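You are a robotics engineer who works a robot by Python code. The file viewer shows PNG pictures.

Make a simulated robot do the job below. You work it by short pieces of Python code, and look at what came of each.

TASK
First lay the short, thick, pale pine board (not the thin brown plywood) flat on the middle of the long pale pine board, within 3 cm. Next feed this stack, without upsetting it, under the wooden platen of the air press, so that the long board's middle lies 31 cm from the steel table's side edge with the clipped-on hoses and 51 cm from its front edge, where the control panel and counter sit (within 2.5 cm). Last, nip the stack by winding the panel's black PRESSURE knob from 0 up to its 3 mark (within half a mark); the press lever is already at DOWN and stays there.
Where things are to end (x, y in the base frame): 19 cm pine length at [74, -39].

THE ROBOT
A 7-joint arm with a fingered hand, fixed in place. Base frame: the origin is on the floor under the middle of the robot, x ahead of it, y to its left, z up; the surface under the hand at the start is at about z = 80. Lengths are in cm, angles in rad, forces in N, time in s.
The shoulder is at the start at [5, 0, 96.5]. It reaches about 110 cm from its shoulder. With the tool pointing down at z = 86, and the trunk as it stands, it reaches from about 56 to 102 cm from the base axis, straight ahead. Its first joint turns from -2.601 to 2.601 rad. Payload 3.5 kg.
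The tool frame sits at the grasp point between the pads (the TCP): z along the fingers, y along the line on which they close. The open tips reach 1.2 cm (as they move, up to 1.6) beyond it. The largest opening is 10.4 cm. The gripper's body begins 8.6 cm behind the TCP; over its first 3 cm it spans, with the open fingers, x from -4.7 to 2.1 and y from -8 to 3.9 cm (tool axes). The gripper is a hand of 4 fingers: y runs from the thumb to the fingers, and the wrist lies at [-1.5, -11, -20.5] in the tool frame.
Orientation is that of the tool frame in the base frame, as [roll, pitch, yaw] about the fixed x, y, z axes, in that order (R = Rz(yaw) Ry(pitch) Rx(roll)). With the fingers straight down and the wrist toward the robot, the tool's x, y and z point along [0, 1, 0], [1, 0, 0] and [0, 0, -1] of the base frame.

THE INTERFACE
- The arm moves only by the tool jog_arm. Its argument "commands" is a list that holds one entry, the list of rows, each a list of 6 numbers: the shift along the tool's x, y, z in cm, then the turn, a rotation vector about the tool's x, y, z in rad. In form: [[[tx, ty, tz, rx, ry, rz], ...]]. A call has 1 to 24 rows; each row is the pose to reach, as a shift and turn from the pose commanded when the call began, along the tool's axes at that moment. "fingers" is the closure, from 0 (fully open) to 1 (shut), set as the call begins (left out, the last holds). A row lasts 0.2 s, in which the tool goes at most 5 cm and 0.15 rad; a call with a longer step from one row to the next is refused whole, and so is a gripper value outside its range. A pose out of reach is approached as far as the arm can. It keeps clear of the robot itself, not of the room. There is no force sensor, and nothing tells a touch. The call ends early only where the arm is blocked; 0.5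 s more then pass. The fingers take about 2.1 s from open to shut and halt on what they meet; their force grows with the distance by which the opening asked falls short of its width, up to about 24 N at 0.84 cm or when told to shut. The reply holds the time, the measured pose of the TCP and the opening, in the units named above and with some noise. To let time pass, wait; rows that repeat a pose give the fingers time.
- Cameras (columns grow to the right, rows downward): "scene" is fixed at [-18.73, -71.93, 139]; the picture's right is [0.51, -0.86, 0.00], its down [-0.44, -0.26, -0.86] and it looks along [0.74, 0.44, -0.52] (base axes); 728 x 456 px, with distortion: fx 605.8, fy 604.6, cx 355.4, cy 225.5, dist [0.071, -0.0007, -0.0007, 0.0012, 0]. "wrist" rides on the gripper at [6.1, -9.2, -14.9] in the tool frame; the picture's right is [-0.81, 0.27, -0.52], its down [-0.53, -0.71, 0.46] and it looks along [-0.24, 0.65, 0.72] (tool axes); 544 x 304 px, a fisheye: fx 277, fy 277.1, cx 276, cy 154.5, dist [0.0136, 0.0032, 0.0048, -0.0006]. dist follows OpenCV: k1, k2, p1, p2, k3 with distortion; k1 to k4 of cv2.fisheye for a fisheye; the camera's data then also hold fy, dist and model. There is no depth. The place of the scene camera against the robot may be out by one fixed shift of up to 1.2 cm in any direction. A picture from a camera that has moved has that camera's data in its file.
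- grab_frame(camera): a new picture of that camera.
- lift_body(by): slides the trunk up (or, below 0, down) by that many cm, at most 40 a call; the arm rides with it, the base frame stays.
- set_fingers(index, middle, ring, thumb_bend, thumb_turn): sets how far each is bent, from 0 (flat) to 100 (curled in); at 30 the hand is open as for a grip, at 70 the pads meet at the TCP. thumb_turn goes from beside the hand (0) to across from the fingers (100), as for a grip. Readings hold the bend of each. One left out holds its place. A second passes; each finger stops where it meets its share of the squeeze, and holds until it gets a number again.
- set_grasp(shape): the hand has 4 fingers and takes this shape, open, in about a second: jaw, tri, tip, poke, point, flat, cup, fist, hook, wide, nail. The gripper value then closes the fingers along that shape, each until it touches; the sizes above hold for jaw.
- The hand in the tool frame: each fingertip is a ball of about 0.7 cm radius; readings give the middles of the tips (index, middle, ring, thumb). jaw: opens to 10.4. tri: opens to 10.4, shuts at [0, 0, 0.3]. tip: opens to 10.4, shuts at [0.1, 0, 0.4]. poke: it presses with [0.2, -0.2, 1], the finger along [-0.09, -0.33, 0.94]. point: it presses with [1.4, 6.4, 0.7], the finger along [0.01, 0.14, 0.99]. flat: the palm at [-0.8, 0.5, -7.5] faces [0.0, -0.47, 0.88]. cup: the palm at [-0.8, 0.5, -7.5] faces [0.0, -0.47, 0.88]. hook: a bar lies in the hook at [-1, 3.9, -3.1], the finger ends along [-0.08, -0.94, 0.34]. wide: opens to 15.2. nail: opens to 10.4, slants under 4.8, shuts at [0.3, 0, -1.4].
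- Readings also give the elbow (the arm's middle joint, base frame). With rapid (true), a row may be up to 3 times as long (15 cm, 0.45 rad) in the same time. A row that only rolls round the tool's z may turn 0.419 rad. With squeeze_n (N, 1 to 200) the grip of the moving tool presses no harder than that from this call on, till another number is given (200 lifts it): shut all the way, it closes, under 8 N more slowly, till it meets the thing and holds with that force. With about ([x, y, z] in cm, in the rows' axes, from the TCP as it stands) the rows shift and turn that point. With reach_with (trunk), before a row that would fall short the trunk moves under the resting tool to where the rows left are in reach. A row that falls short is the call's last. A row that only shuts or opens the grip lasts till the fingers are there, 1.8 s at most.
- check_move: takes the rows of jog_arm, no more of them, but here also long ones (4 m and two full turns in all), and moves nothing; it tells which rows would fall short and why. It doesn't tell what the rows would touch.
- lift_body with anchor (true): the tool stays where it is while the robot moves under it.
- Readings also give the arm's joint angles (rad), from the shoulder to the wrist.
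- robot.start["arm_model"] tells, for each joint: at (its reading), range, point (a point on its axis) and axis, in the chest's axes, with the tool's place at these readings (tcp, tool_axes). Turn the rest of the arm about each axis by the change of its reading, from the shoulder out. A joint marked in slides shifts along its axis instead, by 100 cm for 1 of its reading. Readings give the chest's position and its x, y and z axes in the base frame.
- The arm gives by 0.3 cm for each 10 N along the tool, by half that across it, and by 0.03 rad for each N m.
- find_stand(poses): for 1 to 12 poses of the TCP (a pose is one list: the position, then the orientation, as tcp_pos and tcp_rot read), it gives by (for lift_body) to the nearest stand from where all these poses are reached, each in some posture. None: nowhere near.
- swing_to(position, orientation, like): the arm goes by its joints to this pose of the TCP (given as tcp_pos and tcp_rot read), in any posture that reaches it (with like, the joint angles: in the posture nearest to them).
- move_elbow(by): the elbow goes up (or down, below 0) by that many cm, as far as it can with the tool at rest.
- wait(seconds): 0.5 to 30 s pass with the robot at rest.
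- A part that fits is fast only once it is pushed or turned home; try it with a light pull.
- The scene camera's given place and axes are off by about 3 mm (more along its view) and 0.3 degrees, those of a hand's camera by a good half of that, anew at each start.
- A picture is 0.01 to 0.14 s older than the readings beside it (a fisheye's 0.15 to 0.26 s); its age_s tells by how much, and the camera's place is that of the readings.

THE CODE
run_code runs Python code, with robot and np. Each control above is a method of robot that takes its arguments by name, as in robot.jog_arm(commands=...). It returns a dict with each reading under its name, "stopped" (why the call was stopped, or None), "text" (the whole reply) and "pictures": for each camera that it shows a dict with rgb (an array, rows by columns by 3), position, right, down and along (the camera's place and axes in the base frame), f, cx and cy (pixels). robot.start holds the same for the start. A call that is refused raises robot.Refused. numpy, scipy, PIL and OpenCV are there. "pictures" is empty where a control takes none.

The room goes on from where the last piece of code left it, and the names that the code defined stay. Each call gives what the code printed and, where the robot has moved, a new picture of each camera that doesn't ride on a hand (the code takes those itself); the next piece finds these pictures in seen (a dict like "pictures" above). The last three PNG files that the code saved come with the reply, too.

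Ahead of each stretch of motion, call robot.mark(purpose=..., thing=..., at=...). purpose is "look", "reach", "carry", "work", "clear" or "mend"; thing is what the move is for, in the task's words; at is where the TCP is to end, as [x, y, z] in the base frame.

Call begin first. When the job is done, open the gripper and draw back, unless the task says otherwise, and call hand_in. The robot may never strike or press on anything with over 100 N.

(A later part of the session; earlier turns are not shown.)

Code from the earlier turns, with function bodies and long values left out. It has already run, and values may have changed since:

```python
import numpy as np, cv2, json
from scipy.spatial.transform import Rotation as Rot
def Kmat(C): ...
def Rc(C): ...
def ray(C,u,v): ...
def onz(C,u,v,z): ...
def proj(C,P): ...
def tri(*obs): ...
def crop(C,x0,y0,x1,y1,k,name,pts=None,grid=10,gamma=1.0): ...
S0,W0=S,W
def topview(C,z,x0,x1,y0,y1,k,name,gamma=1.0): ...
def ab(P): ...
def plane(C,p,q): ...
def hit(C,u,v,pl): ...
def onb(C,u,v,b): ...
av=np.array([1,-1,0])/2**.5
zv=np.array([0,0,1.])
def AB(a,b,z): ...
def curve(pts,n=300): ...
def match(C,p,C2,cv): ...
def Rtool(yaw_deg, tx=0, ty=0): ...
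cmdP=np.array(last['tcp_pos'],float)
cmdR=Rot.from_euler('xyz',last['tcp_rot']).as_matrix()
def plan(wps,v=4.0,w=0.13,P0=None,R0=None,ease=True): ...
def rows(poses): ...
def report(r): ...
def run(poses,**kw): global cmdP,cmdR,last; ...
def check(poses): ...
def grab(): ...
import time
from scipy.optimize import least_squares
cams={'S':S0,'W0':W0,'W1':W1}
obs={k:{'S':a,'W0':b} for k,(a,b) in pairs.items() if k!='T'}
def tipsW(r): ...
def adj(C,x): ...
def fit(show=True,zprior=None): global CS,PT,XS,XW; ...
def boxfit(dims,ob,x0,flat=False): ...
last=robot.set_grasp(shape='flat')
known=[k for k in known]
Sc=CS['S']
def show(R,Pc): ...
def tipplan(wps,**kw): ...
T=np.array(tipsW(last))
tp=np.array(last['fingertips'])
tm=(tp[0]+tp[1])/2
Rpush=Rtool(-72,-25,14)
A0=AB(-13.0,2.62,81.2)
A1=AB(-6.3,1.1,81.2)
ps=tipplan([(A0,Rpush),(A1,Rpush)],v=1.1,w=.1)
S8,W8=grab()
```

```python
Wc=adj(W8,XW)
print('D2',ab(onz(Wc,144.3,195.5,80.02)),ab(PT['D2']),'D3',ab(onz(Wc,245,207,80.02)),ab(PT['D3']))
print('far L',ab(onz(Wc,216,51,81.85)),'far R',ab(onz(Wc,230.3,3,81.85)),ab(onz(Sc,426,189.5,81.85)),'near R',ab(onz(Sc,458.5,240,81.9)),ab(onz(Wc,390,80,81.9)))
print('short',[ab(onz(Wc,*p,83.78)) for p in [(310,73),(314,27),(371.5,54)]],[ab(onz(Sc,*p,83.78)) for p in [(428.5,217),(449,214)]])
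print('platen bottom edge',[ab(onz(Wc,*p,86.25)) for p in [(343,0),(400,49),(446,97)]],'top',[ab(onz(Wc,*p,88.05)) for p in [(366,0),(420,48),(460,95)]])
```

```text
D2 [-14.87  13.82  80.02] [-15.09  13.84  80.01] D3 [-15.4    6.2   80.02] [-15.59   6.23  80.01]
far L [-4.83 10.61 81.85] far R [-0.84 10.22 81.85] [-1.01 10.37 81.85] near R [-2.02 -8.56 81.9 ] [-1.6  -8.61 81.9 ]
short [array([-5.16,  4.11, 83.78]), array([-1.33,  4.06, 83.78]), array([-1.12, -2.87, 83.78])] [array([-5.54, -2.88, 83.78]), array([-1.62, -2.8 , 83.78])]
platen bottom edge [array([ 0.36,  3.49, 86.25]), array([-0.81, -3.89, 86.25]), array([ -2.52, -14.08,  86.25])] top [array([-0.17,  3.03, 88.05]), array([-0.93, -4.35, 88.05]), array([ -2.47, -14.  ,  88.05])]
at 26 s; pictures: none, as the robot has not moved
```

```python
A2=AB(-2.15,0.0,81.25)
ps=tipplan([(A2,Rpush)],v=1.0)
robot.mark(purpose='work',thing='stack of pine boards',at=list(map(float,ps[-1][0])))
run(ps)
ps=tipplan([(AB(-5,0.2,82),Rpush),(AB(-11,0,89),Rtool(-66,-20,10))],v=3)
robot.mark(purpose='clear',thing='stack of pine boards',at=list(map(float,ps[-1][0])))
run(ps)
time.sleep(.6)
S9,W9=grab()
crop(W9,200,0,544,200,4,'a.png',grid=10,gamma=.8)
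crop(S9,400,150,540,280,8,'b.png',grid=10,gamma=.75)
crop(S9,405,335,530,440,10,'c.png',grid=10,gamma=.7)
```

```text
t 27.3 stop None tcp [ 69.85 -27.96  83.66] ab [-10.74   4.87  83.66] err [-0.08 -0.06  0.11] rot err [0.07 0.18 0.19] gap 0.01
 bend [2.0, 0.0, 0.0, 70.0, 0.0] tips [[1.11, 9.26, -1.94], [-0.98, 10.58, -2.01], [-3.31, 9.86, -2.43], [3.9, 5.67, -4.68]] q [0.354, 1.707, 0.166, 0.173, -0.321, -1.759, 0.82] chest [0.08, -0.09, 96.4]
 tips ab [array([-2.28,  1.21, 81.28]), array([-2.15, -1.26, 81.31]), array([-3.52, -2.91, 82.54]), array([-2.48,  5.44, 84.48])]
t 29.1 stop None tcp [ 62.26 -22.02  90.49] ab [-20.31   3.71  90.49] err [-0.07 -0.09  0.01] rot err [-0.18  0.07  0.03] gap 0.01
 bend [1.0, 0.0, 0.0, 70.0, 0.0] tips [[1.19, 9.3, -2.09], [-0.98, 10.58, -2.01], [-3.31, 9.86, -2.43], [3.9, 5.67, -4.68]] q [0.297, 1.843, 0.113, 0.12, -0.347, -1.761, 0.749] chest [0.07, -0.08, 96.4]
 tips ab [array([-11.13,   1.21,  89.11]), array([-10.83,  -1.29,  88.99]), array([-12.11,  -3.13,  90.03]), array([-12.31,   5.22,  92.24])]
at 29 s; pictures: scene, a.png, b.png, c.png
```

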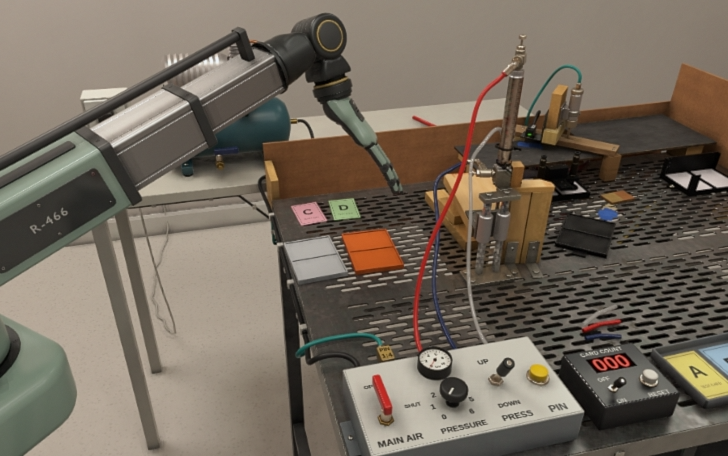

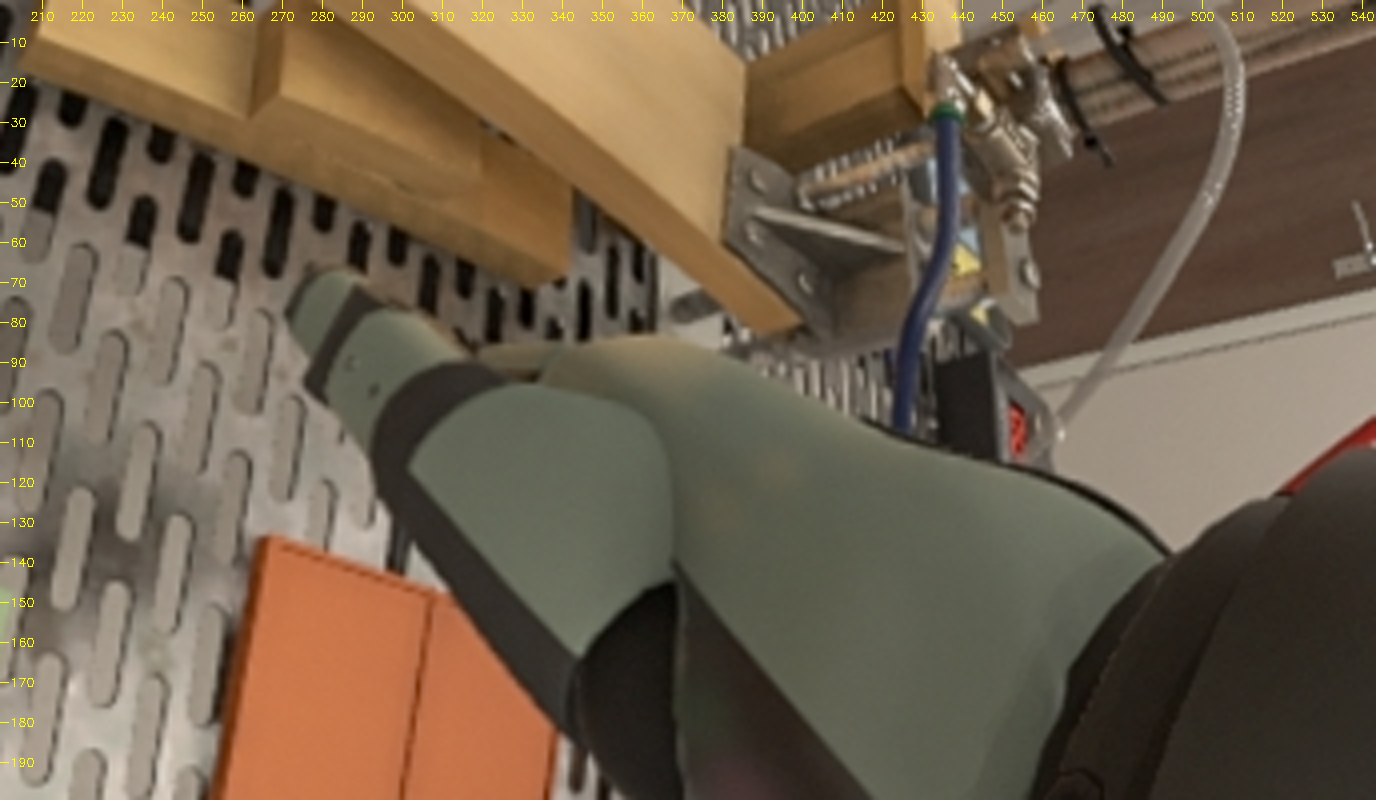

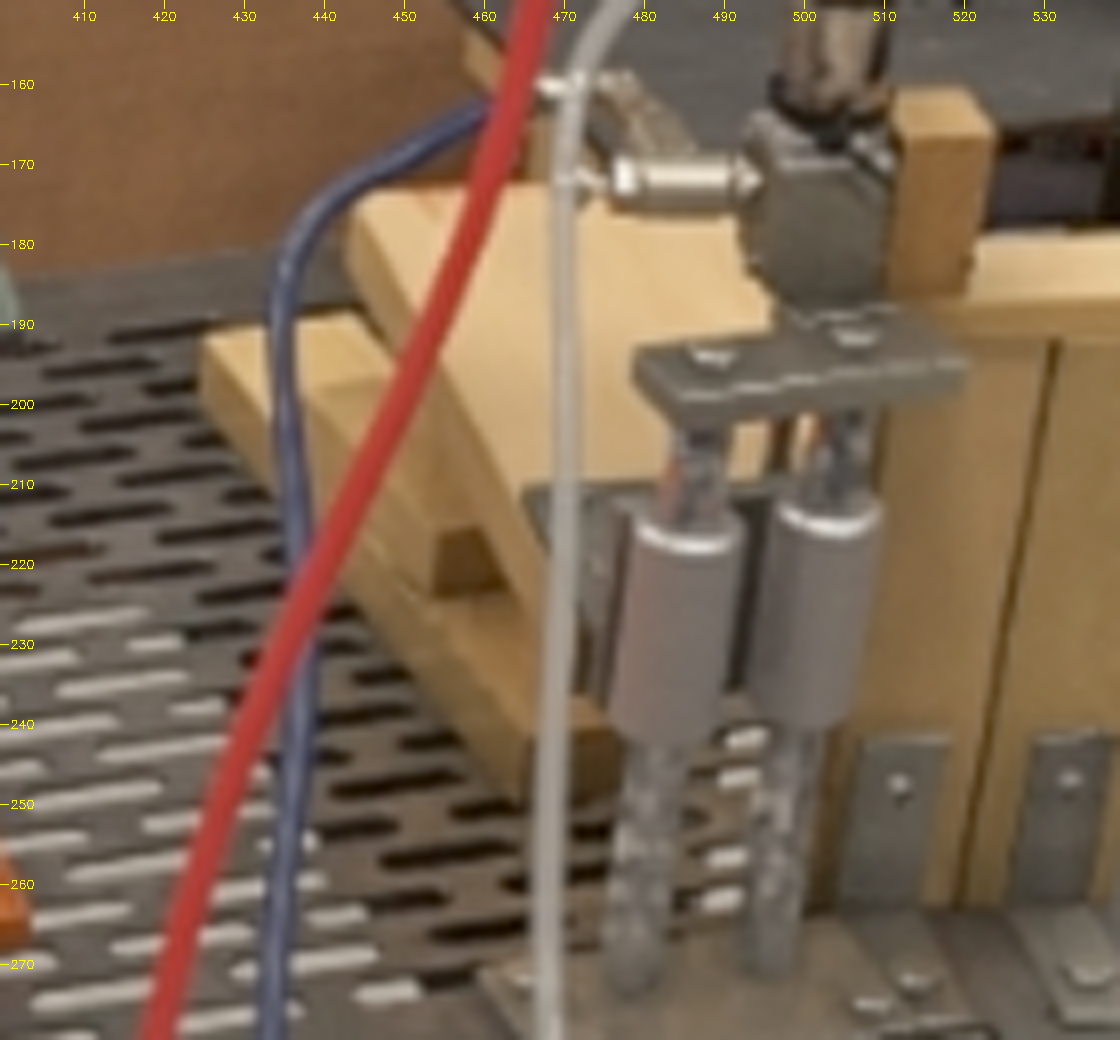

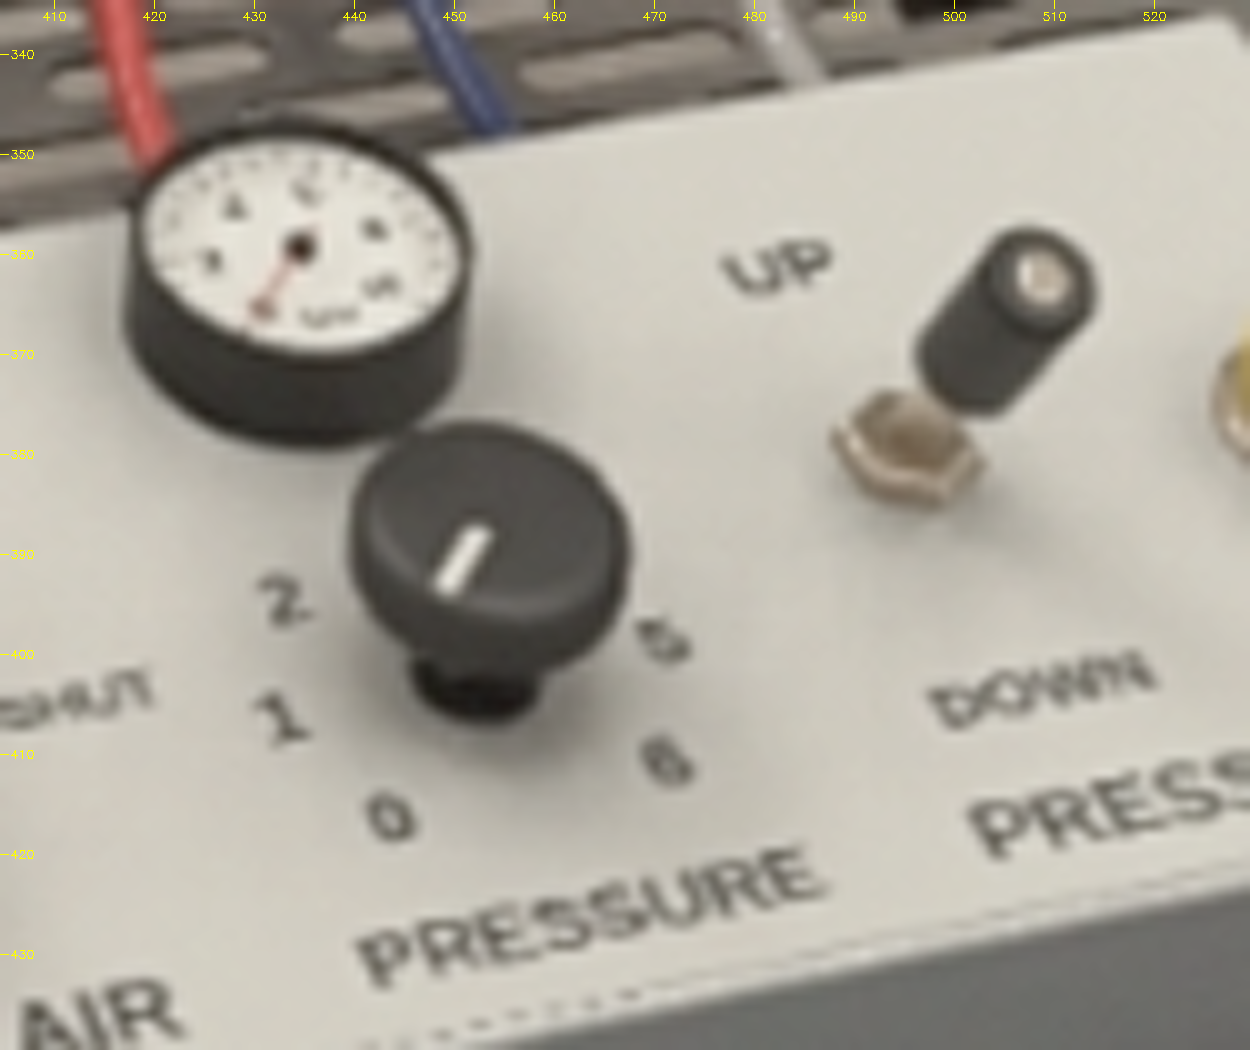

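```python
Wc=adj(W9,XW)
fl=ab(onz(Sc,425,192,81.85));fr_=ab(onz(Sc,443.5,189,81.85));nl=ab(onz(Sc,465,241,81.9))
print('S',fl,fr_,nl,'W',ab(onz(Wc,208.5,10,81.85)),ab(onz(Wc,341.5,67.5,81.9)),'O2',ab(onz(Wc,266,133,80.8)))
print('short',ab(onz(Sc,453.5,216.3,83.78)),ab(onz(Wc,269,23,83.78)),ab(onz(Wc,319,46.5,83.78)))
# panel height from its right front vertical edge
Pb=onz(Sc,577.5,438,80.0); print('panel foot',ab(Pb))
for z in (84,84.5,85,85.5,86): print(z,proj(Sc,[Pb[0],Pb[1],z]))
```

```text
S [-1.56  9.43 81.85] [ 2.43  9.7  81.85] [-1.07 -9.13 81.9 ] W [-1.31  9.48 81.85] [-0.5  -9.69 81.9 ] O2 [-12.4   -0.37  80.8 ]
short [-1.15 -3.75 83.78] [-1.11  3.05 83.78] [-0.8  -4.03 83.78]
panel foot [ -4.06 -49.01  80.  ]
84 [[583.99 414.19]]
84.5 [[584.83 411.13]]
85 [[585.67 408.04]]
85.5 [[586.52 404.93]]
86 [[587.38 401.8 ]]
at 29 s; pictures: none, as the robot has not moved
```

```python
ZP=84.47
print('panel',[ab(onz(Sc,*p,ZP)) for p in [(342.5,369.5),(527,336),(583.5,411.5),(371,455)]])
mk={0:(443.7,416.3),1:(432.8,406.7),2:(433,394.8),5:(470.8,398.8),6:(471.3,410.8)}
M={k:ab(onz(Sc,*p,ZP)) for k,p in mk.items()}
s=least_squares(lambda x:[np.hypot(m[0]-x[0],m[1]-x[1])-x[2] for m in M.values()],[-16,-44,2.5]);print(s.x,s.fun)
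for k,m in M.items(): print(k,m,np.degrees(np.arctan2(m[1]-s.x[1],m[0]-s.x[0])))
print('stem',ab(onz(Sc,452.2,402.3,ZP)))
K=AB(s.x[0],s.x[1],0)
for z in (86.5,87,87.5,88): print(z,proj(Sc,K+zv*z),ab(onz(Sc,453.5,386.5,z)),ab(onz(Sc,439.5,388,z)),ab(onz(Sc,467.8,389,z)))
for z in (86,86.5): print('gauge',ab(onz(Sc,434.5,359.2,z)),ab(onz(Sc,417.5,359,z)))
print('gauge foot',ab(onz(Sc,434,368,ZP)),'lever foot',ab(onz(Sc,495.5,380,ZP)),'main foot',ab(onz(Sc,385.5,420.5,ZP)))
for z in (87,88,89): print('lever top',ab(onz(Sc,508.7,362.5,z)),'main',ab(onz(Sc,387,406,z)),ab(onz(Sc,376,376,z)))
print(K)
```

```text
panel [array([-29.22, -36.1 ,  84.47]), array([ -4.23, -36.09,  84.47]), array([ -4.21, -49.  ,  84.47]), array([-29.18, -48.85,  84.47])]
[-18.15 -44.29   2.35] [-0.01  0.01 -0.   -0.    0.01]
0 [-19.82 -45.94  84.47] -135.3944829327636
1 [-20.52 -44.34  84.47] -178.7683210216461
2 [-19.85 -42.67  84.47] 136.38722178283285
5 [-15.8  -44.3   84.47] -0.1527512430521367
6 [-16.48 -45.95  84.47] -44.74283575058697
stem [-18.1  -44.27  84.47]
86.5 [[453.34 389.93]] [-17.93 -43.8   86.5 ] [-19.57 -43.63  86.5 ] [-16.49 -44.55  86.5 ]
87 [[453.7  386.79]] [-18.15 -44.24  87.  ] [-19.78 -44.07  87.  ] [-16.73 -44.98  87.  ]
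87.5 [[454.07 383.63]] [-18.38 -44.67  87.5 ] [-19.99 -44.5   87.5 ] [-16.97 -45.4   87.5 ]
88 [[454.44 380.44]] [-18.6  -45.11  88.  ] [-20.2  -44.94  88.  ] [-17.21 -45.83  88.  ]
gauge [-18.24 -38.68  86.  ] [-20.24 -38.14  86.  ]
gauge [-18.46 -39.15  86.5 ] [-20.44 -38.62  86.5 ]
gauge foot [-18.18 -38.63  84.47] lever foot [-11.71 -42.28  84.47] main foot [-26.37 -44.91  84.47]
lever top [-10.32 -42.26  87.  ] main [-26.33 -45.12  87.  ] [-26.25 -40.54  87.  ]
lever top [-10.92 -43.17  88.  ] main [-26.62 -45.97  88.  ] [-26.55 -41.48  88.  ]
lever top [-11.52 -44.07  89.  ] main [-26.91 -46.82  89.  ] [-26.84 -42.42  89.  ]
[ 29.85 -57.48   0.  ]
at 29 s; pictures: none, as the robot has not moved
```

```python
robot.mark(purpose='reach',thing='PRESSURE knob',at=list(map(float,cmdP)))
last=robot.set_grasp(shape='tri'); report(last)
Kn=AB(-18.15,-44.27,0)
PS0=-5
check([(AB(-27,-12,99),Rtool(-45,-5,3)),(AB(-24,-35,99),Rtool(-15)),(Kn+zv*94,Rtool(PS0)),(Kn+zv*86.8,Rtool(PS0))]+[(Kn+zv*86.8,Rtool(PS0-d)) for d in (30,60,90,120,145)])
time.sleep(.6)
S10,W10=grab()
crop(S10,280,60,440,240,6,'a.png',grid=20,gamma=.7)
crop(W10,0,0,544,304,2,'b.png',grid=20,gamma=.8)
```

```text
t 30.0 stop None tcp [ 62.24 -22.    90.45] ab [-20.34   3.71  90.45] err [-0.09 -0.07 -0.03] rot err [-0.18  0.07  0.03] gap 9.76
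 bend [30.0, 29.0, 93.0, 32.0, 90.0] tips [[0.89, 5.96, 0.22], [-0.91, 5.91, 0.27], [-2.55, -0.68, -5.27], [0.96, -5.2, 0.39]] q [0.297, 1.843, 0.113, 0.12, -0.346, -1.761, 0.749] chest [0.07, -0.08, 96.4]
 tips ab [array([-15.  ,   2.17,  88.1 ]), array([-15.7 ,   0.54,  88.38]), array([-19.83,   1.8 ,  96.01]), array([-24.6 ,   6.62,  91.66])]
every row is in reach
fingertips at the last pose, as now bent (base frame): [[25.2, -61.3, 86.6], [24.2, -59.8, 86.6], [29.2, -55.0, 92.2], [34.8, -55.5, 86.5]]
at 30 s; pictures: scene, a.png, b.png
```

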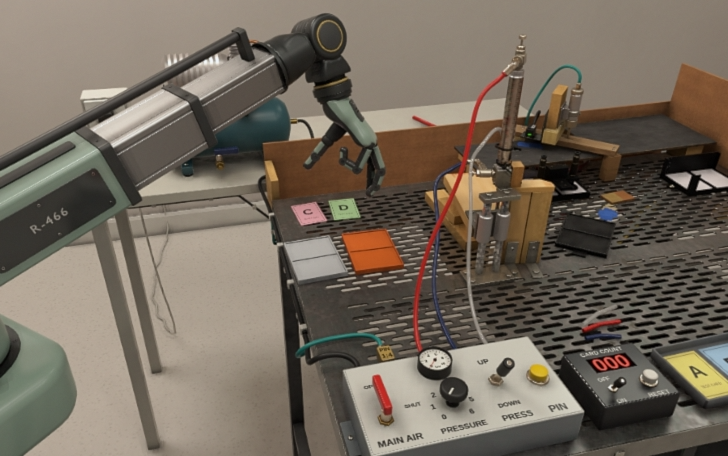

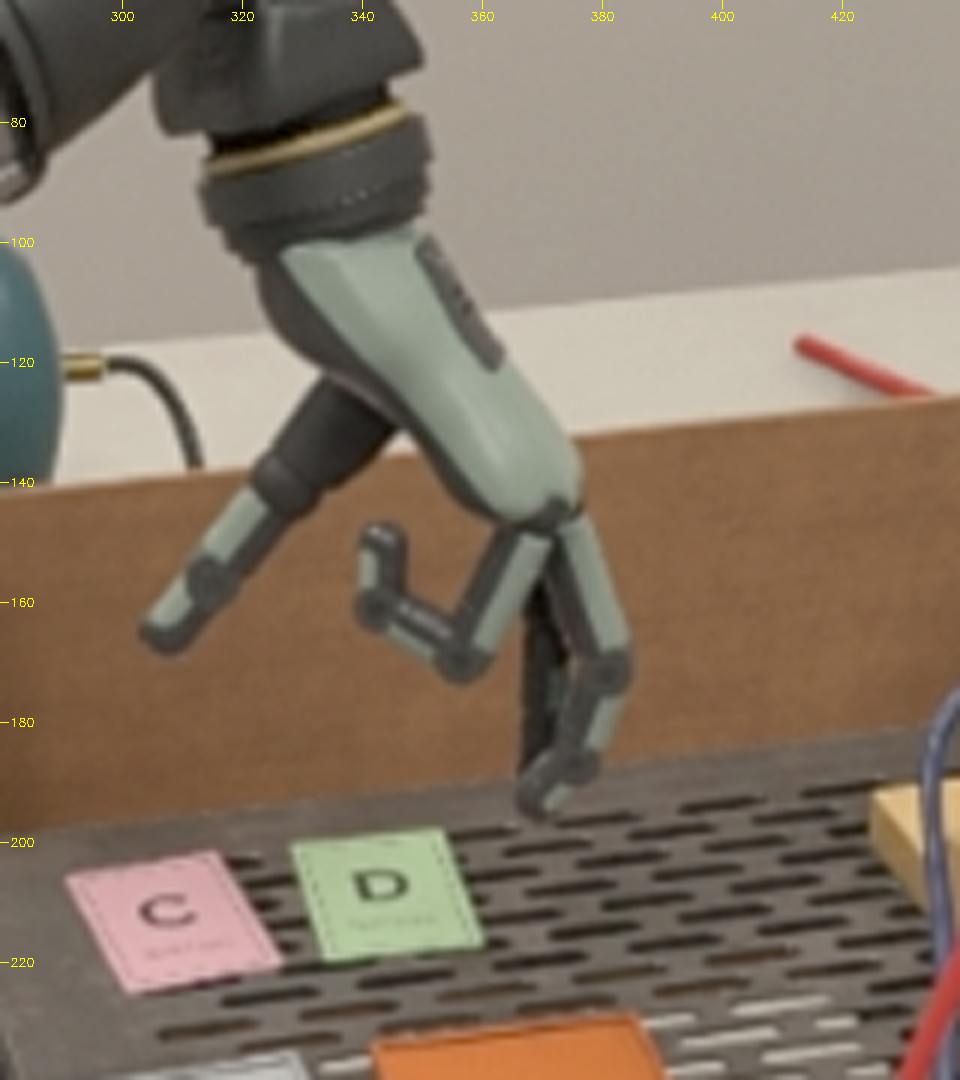

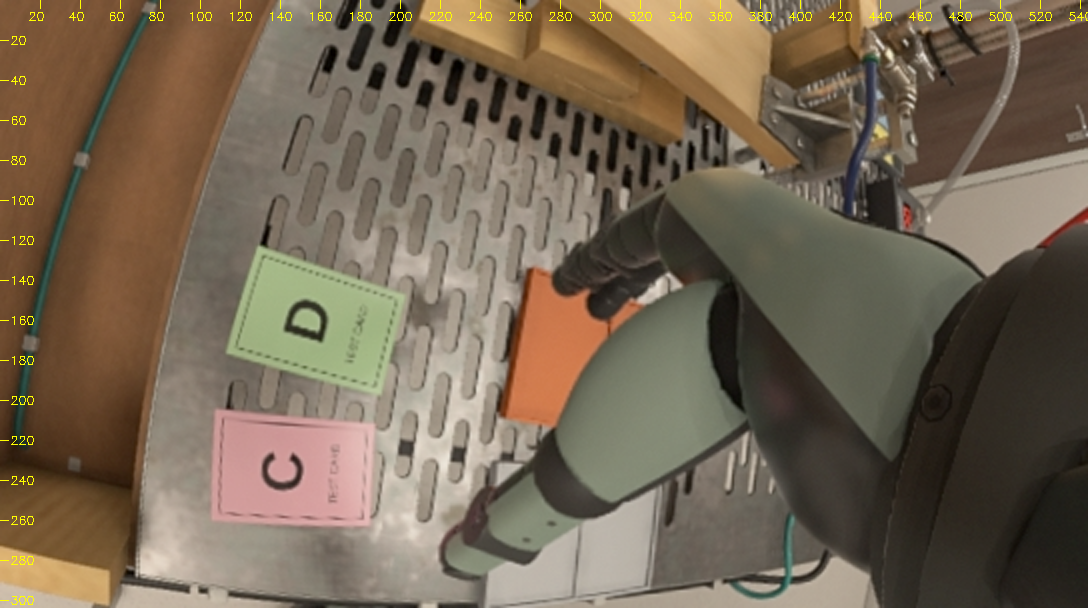

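```python
Rk=Rtool(PS0)
Pk=Kn+zv*93
robot.mark(purpose='reach',thing='PRESSURE knob',at=list(map(float,Pk)))
ps=plan([(AB(-24.5,-7,97),Rtool(-52,-12,6)),(AB(-25,-26,99),Rtool(-27,-4,2)),(AB(-20,-40.5,97),Rtool(-9)),(Pk,Rk)],v=4.3,w=.13)
print(len(ps)); run(ps,fingers=0.48)
time.sleep(.8)
_=grab(); S11,W11=grab()
crop(W11,0,0,544,304,3,'a.png',grid=20,gamma=.8)
crop(S11,380,290,560,440,7,'b.png',grid=10,gamma=.75)
```

```text
14
t 34.3 stop None tcp [ 29.92 -57.63  93.06] ab [-18.   -44.34  93.06] err [ 0.06 -0.16  0.06] rot err [ 0.24  0.07 -0.09] gap 5.39
 bend [50.0, 49.0, 95.0, 49.0, 100.0] tips [[0.96, 3.29, 0.4], [-0.89, 3.47, 0.41], [-2.5, -0.67, -5.66], [0.03, -3.49, 0.3]] q [1.339, 1.85, 0.106, 0.113, 0.607, -1.611, -1.147] chest [0.02, -0.13, 96.4]
 tips ab [array([-16.09, -41.49,  92.66]), array([-14.76, -42.8 ,  92.64]), array([-16.88, -46.7 ,  98.71]), array([-20.69, -46.56,  92.77])]
at 34 s; pictures: scene, a.png, b.png
```

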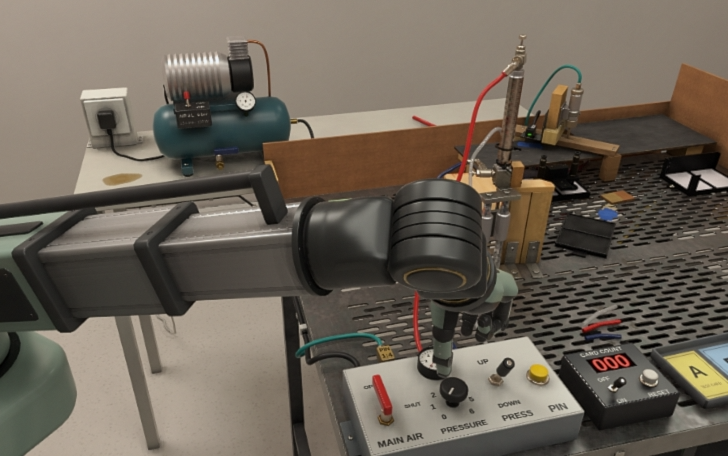

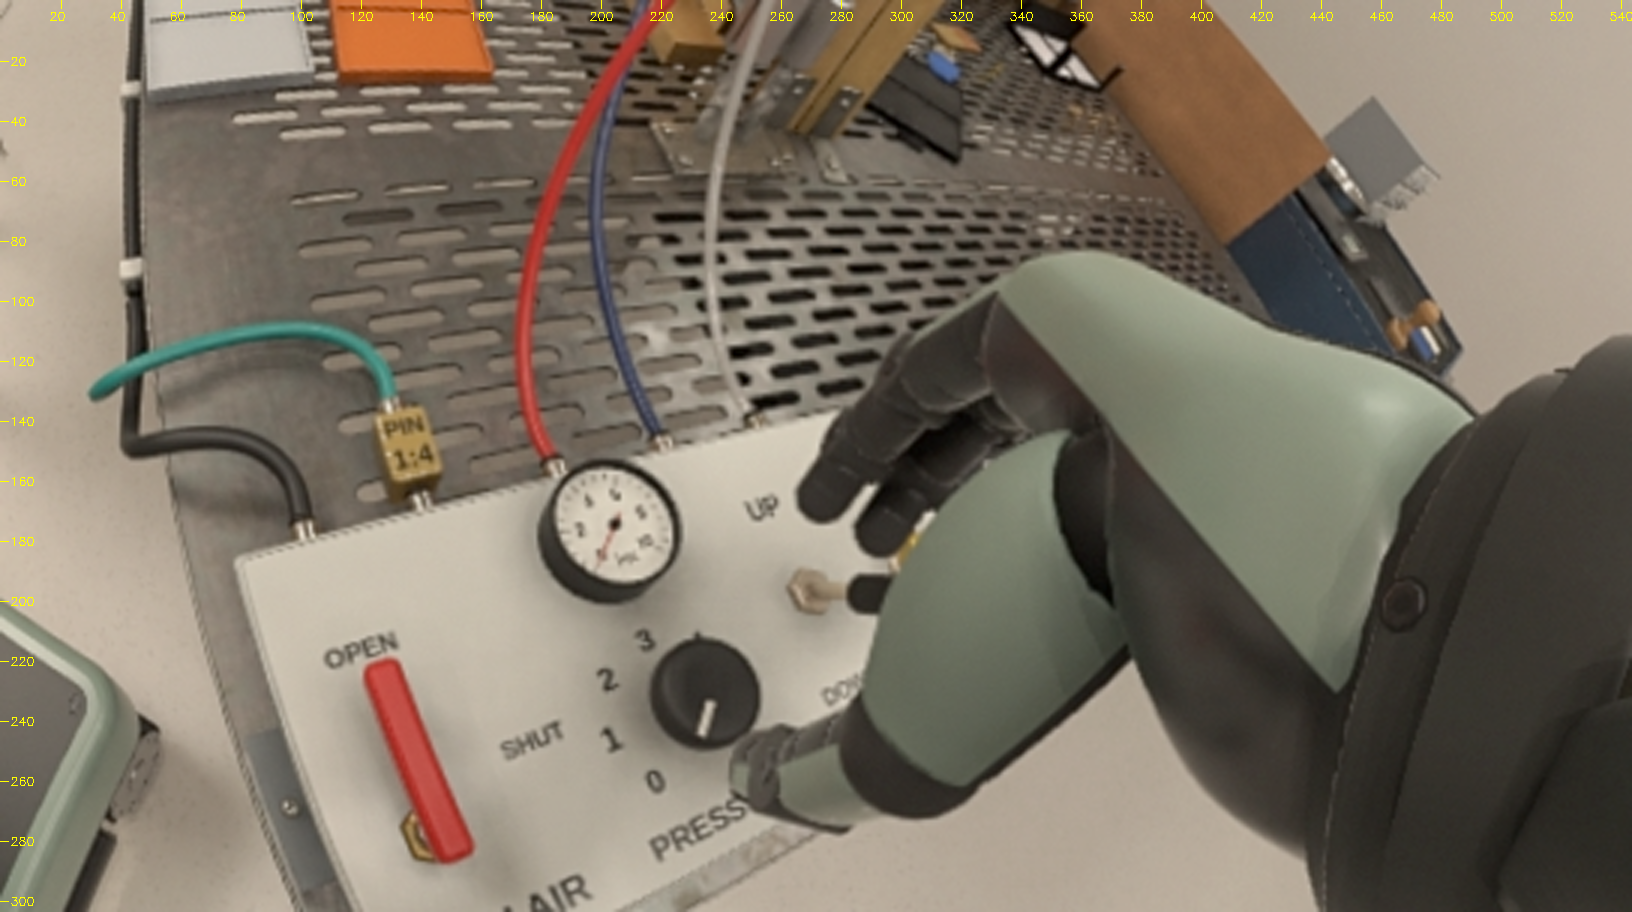

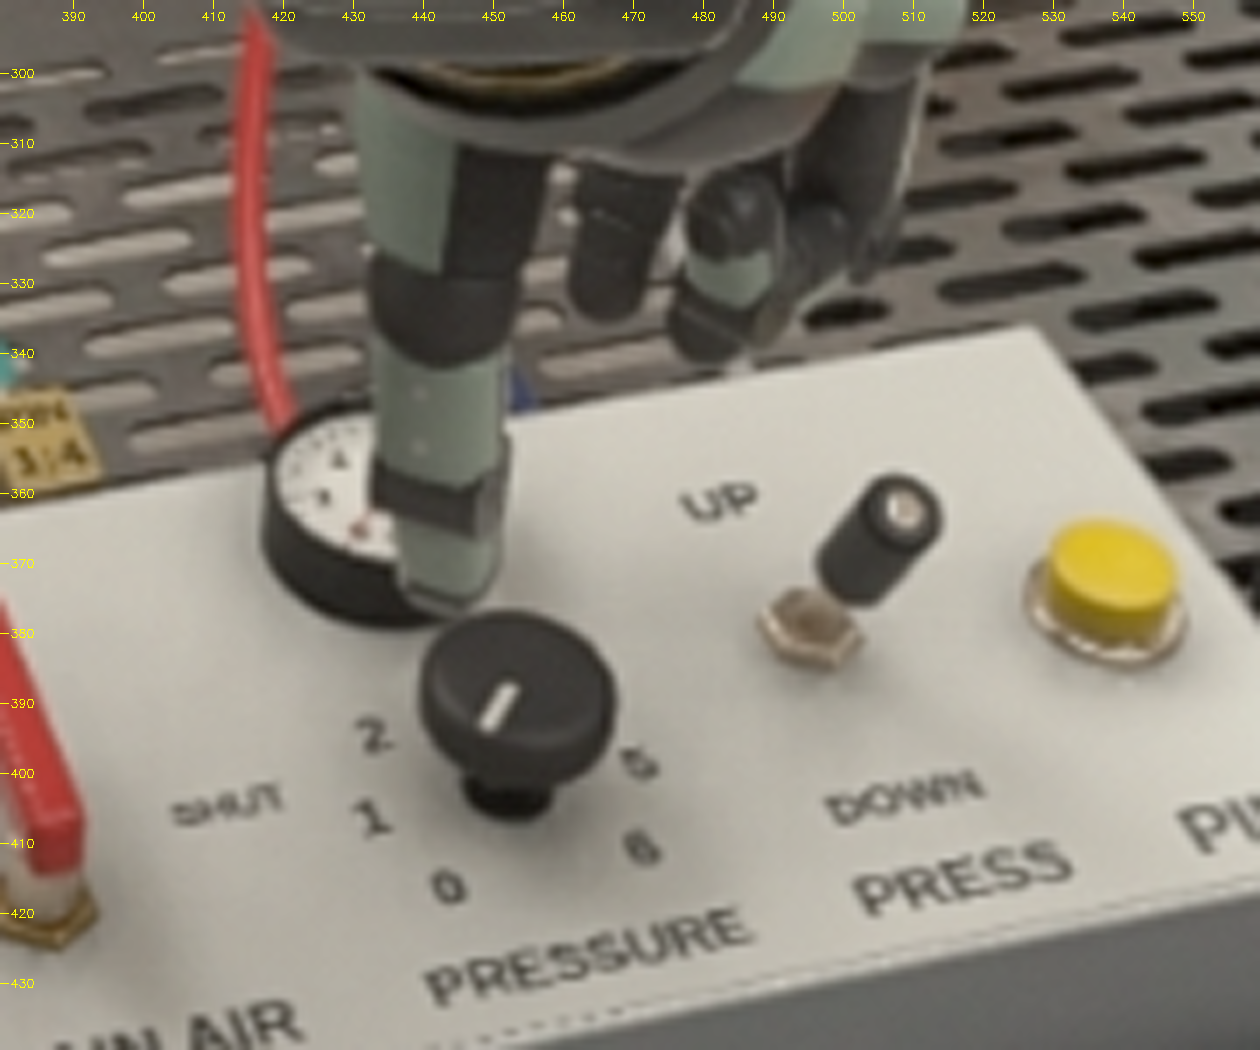

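```python
crop(W11,170,145,300,275,8,'a.png',grid=10,gamma=.6)
cams['W11']=W11
for k,a,b in [('m0',mk[0],(217.5,260)),('m1',mk[1],(203.3,246)),('m2',mk[2],(202,226)),('g',(434.5,359.2),(204.5,174)),('pc',(342.5,369.5),(78,186.5)),('lv',(495.5,379.5),(269,196.5)),('p_in',(452.5,387.5),(236.3,233.3)),('p_out',(448.9,393.8),(233.5,244.7))]:
    obs[k]={'S':a,'W11':b}
T11=tipsW(last)
known+= [(T11[0],'S',(466.3,330)),(T11[0],'W11',(273.5,164.5)),(T11[1],'W11',(293,176))]
fit(show=False,zprior=(80.05,.05))
for k in ['m0','m1','m2','g','pc','lv','p_in','p_out']: print(k,ab(PT[k]))
Sc=CS['S'];Wc=CS['W11']
print(proj(Sc,T11),proj(Wc,T11))
print('m3',ab(onz(Wc,214.5,212.5,PT['m0'][2])))
```

```text
chi2 56.06116410425169 105 S [ 0.27 -0.82  0.01] [-0.55  0.13 -0.08] W [-0.04 -0.16 -0.04] [-0.18 -0.04  0.07] [[ 0.01  0.04  0.01 -0.1   0.02 -0.04]
 [-0.    0.   -0.    0.   -0.   -0.  ]
 [ 0.06 -0.06 -0.05  0.06  0.09  0.04]
 [ 0.   -0.    0.   -0.    0.   -0.  ]
 [-0.02  0.01  0.02 -0.06 -0.04  0.06]
 [-0.01  0.   -0.    0.   -0.01 -0.01]]
m0 [-20.01 -46.14  84.78]
m1 [-20.65 -44.52  84.74]
m2 [-19.97 -42.83  84.72]
g [-18.26 -38.67  86.06]
pc [-29.29 -36.26  84.69]
lv [-11.99 -42.59  84.95]
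p_in [-18.59 -44.77  87.54]
p_out [-19.29 -45.52  87.54]
[[465.66 330.11]
 [481.39 335.9 ]
 [484.89 319.39]
 [444.41 368.03]] [[272.36 164.52]
 [292.72 175.42]
 [360.44 203.28]
 [254.62 252.71]]
m3 [-18.31 -42.09  84.78]
at 34 s; pictures: a.png
```

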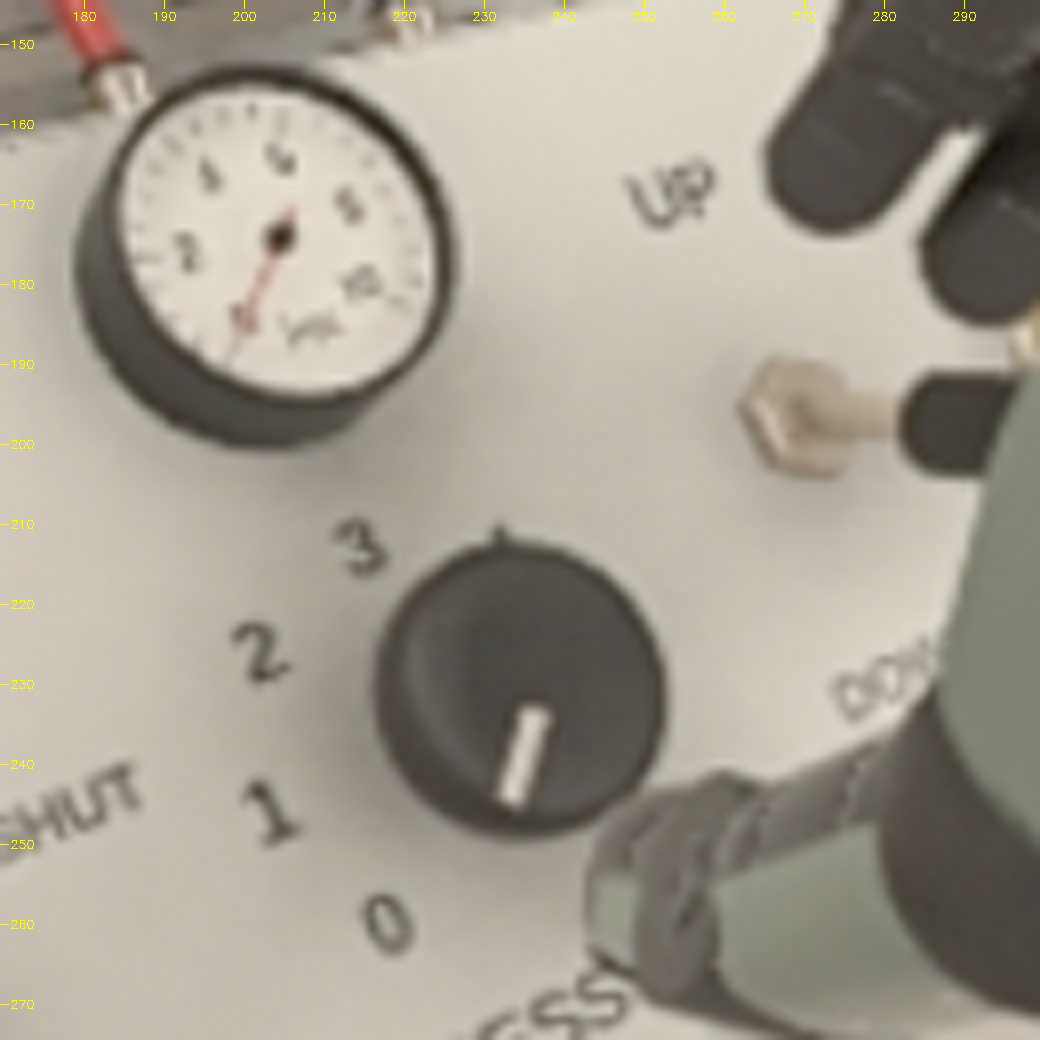

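```python
th=np.linspace(0,2*np.pi,180)
def ext(C,x):
    P=np.vstack([np.array([AB(x[0]+x[2]*np.cos(t),x[1]+x[2]*np.sin(t),z) for t in th]) for z in x[3:5]]); uv=proj(C,P); return np.r_[uv.min(0),uv.max(0)]
s=least_squares(lambda x:np.r_[ext(Sc,x)-[439.5,376.8,467.8,402.6],ext(Wc,x)-[216.3,212,253,249.7]],[-18.3,-44.5,1.55,86.3,87.3]);print(s.x,s.fun)
m=np.array([ab(PT[k])[:2] for k in('m0','m1','m2')]+[[-18.31,-42.09]])
print(least_squares(lambda x:np.hypot(*(m-x[:2]).T)-x[2],[-18,-44,2.3]).x)
print('lever top',ab(hit(Sc,508.7,362.5,(PT['lv'],av))))
```

```text
[-18.28 -44.5    1.55  86.5   87.27] [ 0.12  0.05  0.07 -0.15 -0.32  0.19  0.18 -0.12]
[-18.23 -44.5    2.41]
lever top [-11.99 -44.69  89.74]
at 34 s; pictures: none, as the robot has not moved
```

```python
Pk=AB(-18.33,-44.48,87.25)
robot.mark(purpose='reach',thing='PRESSURE knob',at=list(map(float,Pk)))
run(plan([(Pk,Rk)],v=2.2))
assert last['stopped'] is None and abs(last['tcp_pos'][2]-Pk[2])<.25
run([(Pk,Rk)],fingers=1.0,squeeze_n=16)
time.sleep(.8)
_=grab(); S12,W12=grab()
crop(W12,160,100,380,280,5,'a.png',grid=20,gamma=.7)
crop(S12,380,290,560,440,6,'b.png',grid=10,gamma=.75)
```

```text
t 35.5 stop None tcp [ 29.56 -57.57  87.59] ab [-18.29 -44.55  87.59] err [-0.03 -0.08  0.34] rot err [ 0.29  0.07 -0.09] gap 5.39
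 bend [50.0, 49.0, 95.0, 49.0, 100.0] tips [[0.96, 3.29, 0.4], [-0.89, 3.47, 0.41], [-2.5, -0.67, -5.66], [0.03, -3.49, 0.3]] q [1.342, 1.761, 0.101, 0.106, 0.609, -1.541, -1.201] chest [0.02, -0.13, 96.4]
 tips ab [array([-16.39, -41.71,  87.19]), array([-15.06, -43.01,  87.17]), array([-17.18, -46.92,  93.24]), array([-20.99, -46.77,  87.3 ])]
Traceback (most recent call last):
  File "code39", line 5, in <module>
    assert last['stopped'] is None and abs(last['tcp_pos'][2]-Pk[2])<.25
           ^^^^^^^^^^^^^^^^^^^^^^^^^^^^^^^^^^^^^^^^^^^^^^^^^^^^^^^^^^^^^
AssertionError
at 36 s; pictures: scene
```

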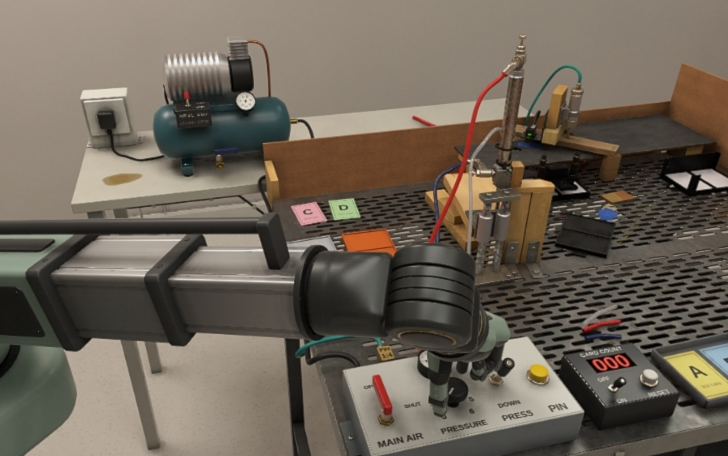

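```python
time.sleep(.5)
_=grab(); S12,W12=grab()
def tcp_from(Wp):
    Rcam_t=np.array([[-0.81,0.27,-0.52],[-0.53,-0.71,0.46],[-0.24,0.65,0.72]]).T
    P0=np.array(robot.start['tcp_pos']);R0=Rot.from_euler('xyz',robot.start['tcp_rot']).as_matrix()
    Rt=R0.T@Rc(W0); pt=R0.T@(W0['position']-P0)
    R=Rc(Wp)@Rt.T; return Wp['position']-R@pt,R
print(ab(tcp_from(W12)[0]))
crop(W12,160,100,380,280,5,'a.png',grid=20,gamma=.7)
crop(S12,400,320,540,440,8,'b.png',grid=10,gamma=.7)
```

```text
[-18.37 -44.62  87.5 ]
at 36 s; pictures: a.png, b.png
```

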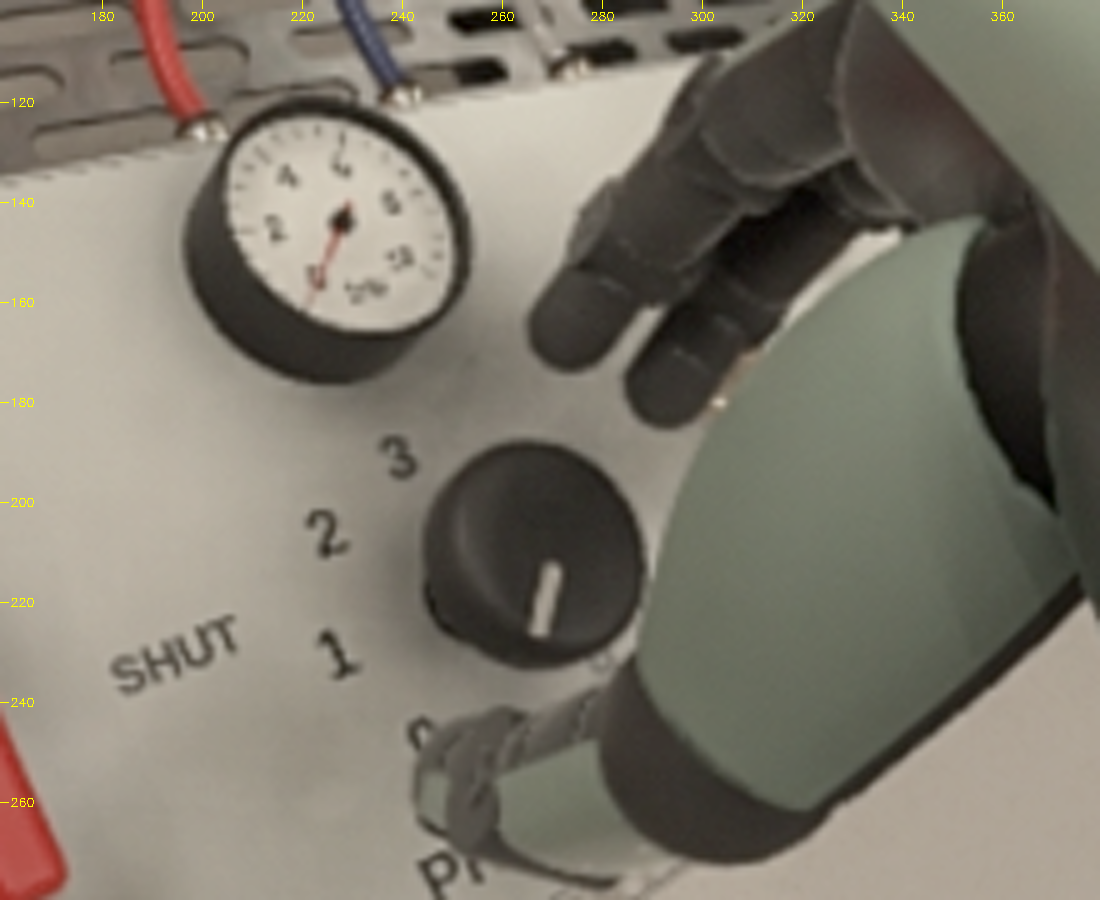

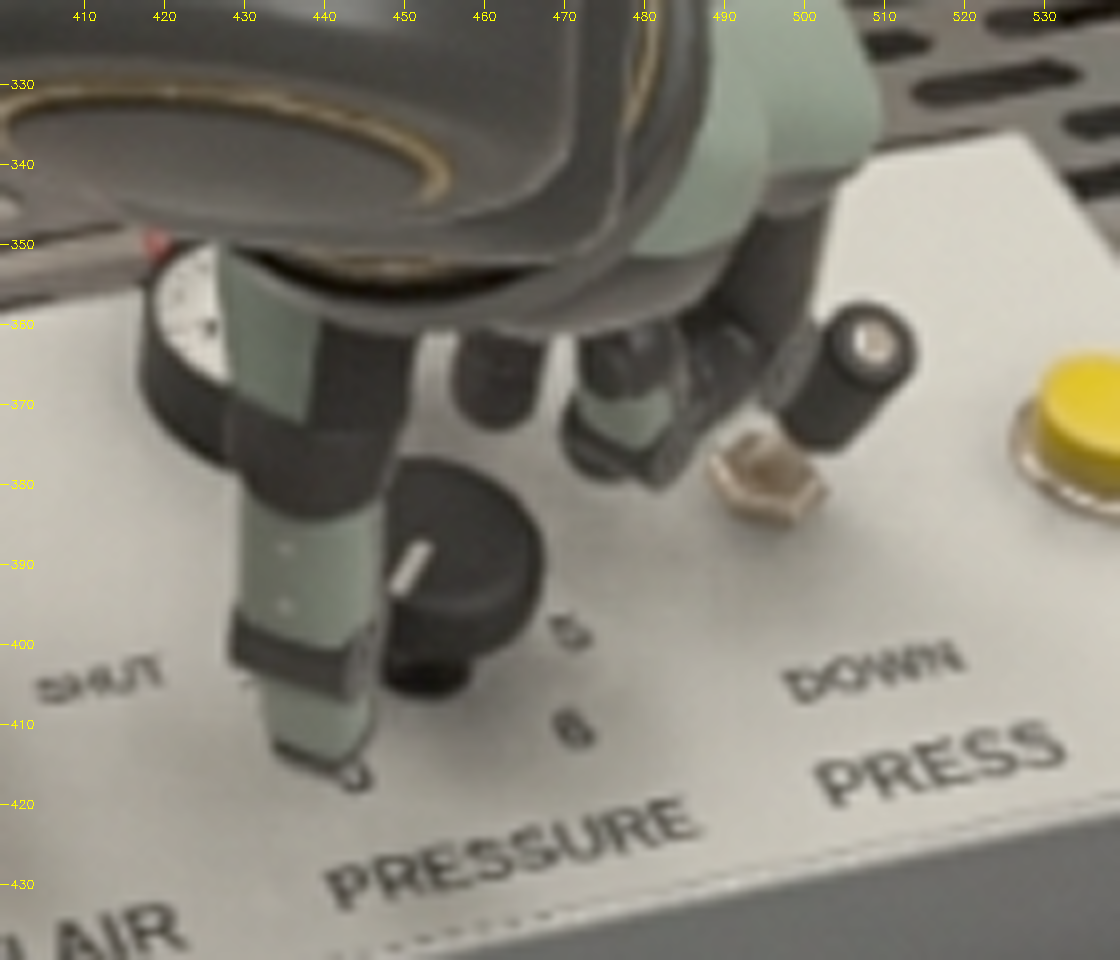

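```python
P10,R10=tcp_from(W10); P12,R12=tcp_from(W12)
def intool(C,P,R):
    C=dict(C); C['position']=R.T@(C['position']-P)
    for k in('right','down','along'): C[k]=R.T@C[k]
    return C
C10=intool(Sc,P10,R10);C12=intool(Sc,P12,R12)
print('ring PIP',tri((C10,356,169),(C12,495,364)),hit(C10,356,169,(np.array([-3,0,0]),np.array([1,0,0.]))))
print('ring tip check',tri((C10,343,150),(C12,478.5,363)))
print('lever in tool',R12.T@(AB(-12,-44.7,89.7)-P12))
Wc=adj(W12,XW)
s=least_squares(lambda x:np.r_[ext(Sc,x)-[439.5,376.8,467.8,402.6],ext(Wc,x)-[244,187.5,288.5,233.3]],[-18.3,-44.5,1.55,86.3,87.3]);print(s.x,s.fun)
```

```text
ring PIP (array([-3.47,  2.29, -3.53]), [0.1, 0.1]) [-3.    2.23 -3.31]
ring tip check (array([-2.75, -0.86, -5.62]), [0.2, 0.2])
lever in tool [-4.15  4.84 -2.21]
[-18.42 -44.63   1.54  86.58  87.3 ] [-0.54  0.86 -0.62  0.41  0.34 -0.47  0.44 -0.24]
at 36 s; pictures: none, as the robot has not moved
```

```python
Pk=AB(-18.36,-44.52,87.15)
robot.mark(purpose='reach',thing='PRESSURE knob',at=list(map(float,Pk)))
run([(Pk,Rk)]*4,fingers=1.0,squeeze_n=16)
time.sleep(.5)
_=grab(); S12,W12=grab()
crop(W12,160,100,380,280,5,'a.png',grid=20,gamma=.7)
crop(S12,400,320,540,440,8,'b.png',grid=10,gamma=.7)
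```

```text
t 37.1 stop None tcp [ 29.48 -57.62  87.29] ab [-18.31 -44.65  87.29] err [-0.06 -0.12  0.14] rot err [ 0.16 -0.11 -0.15] gap 2.27
 bend [60.0, 61.0, 95.0, 60.0, 100.0] tips [[0.91, 1.92, 0.41], [-0.94, 1.83, 0.37], [-2.5, -0.67, -5.66], [-0.06, -2.11, 0.34]] q [1.344, 1.759, 0.101, 0.106, 0.609, -1.539, -1.203] chest [0.02, -0.13, 96.4]
 tips ab [array([-17.42, -42.72,  86.89]), array([-16.31, -44.19,  86.92]), array([-17.22, -47.01,  92.94]), array([-19.9 , -46.04,  86.95])]
at 37 s; pictures: scene, a.png, b.png
```

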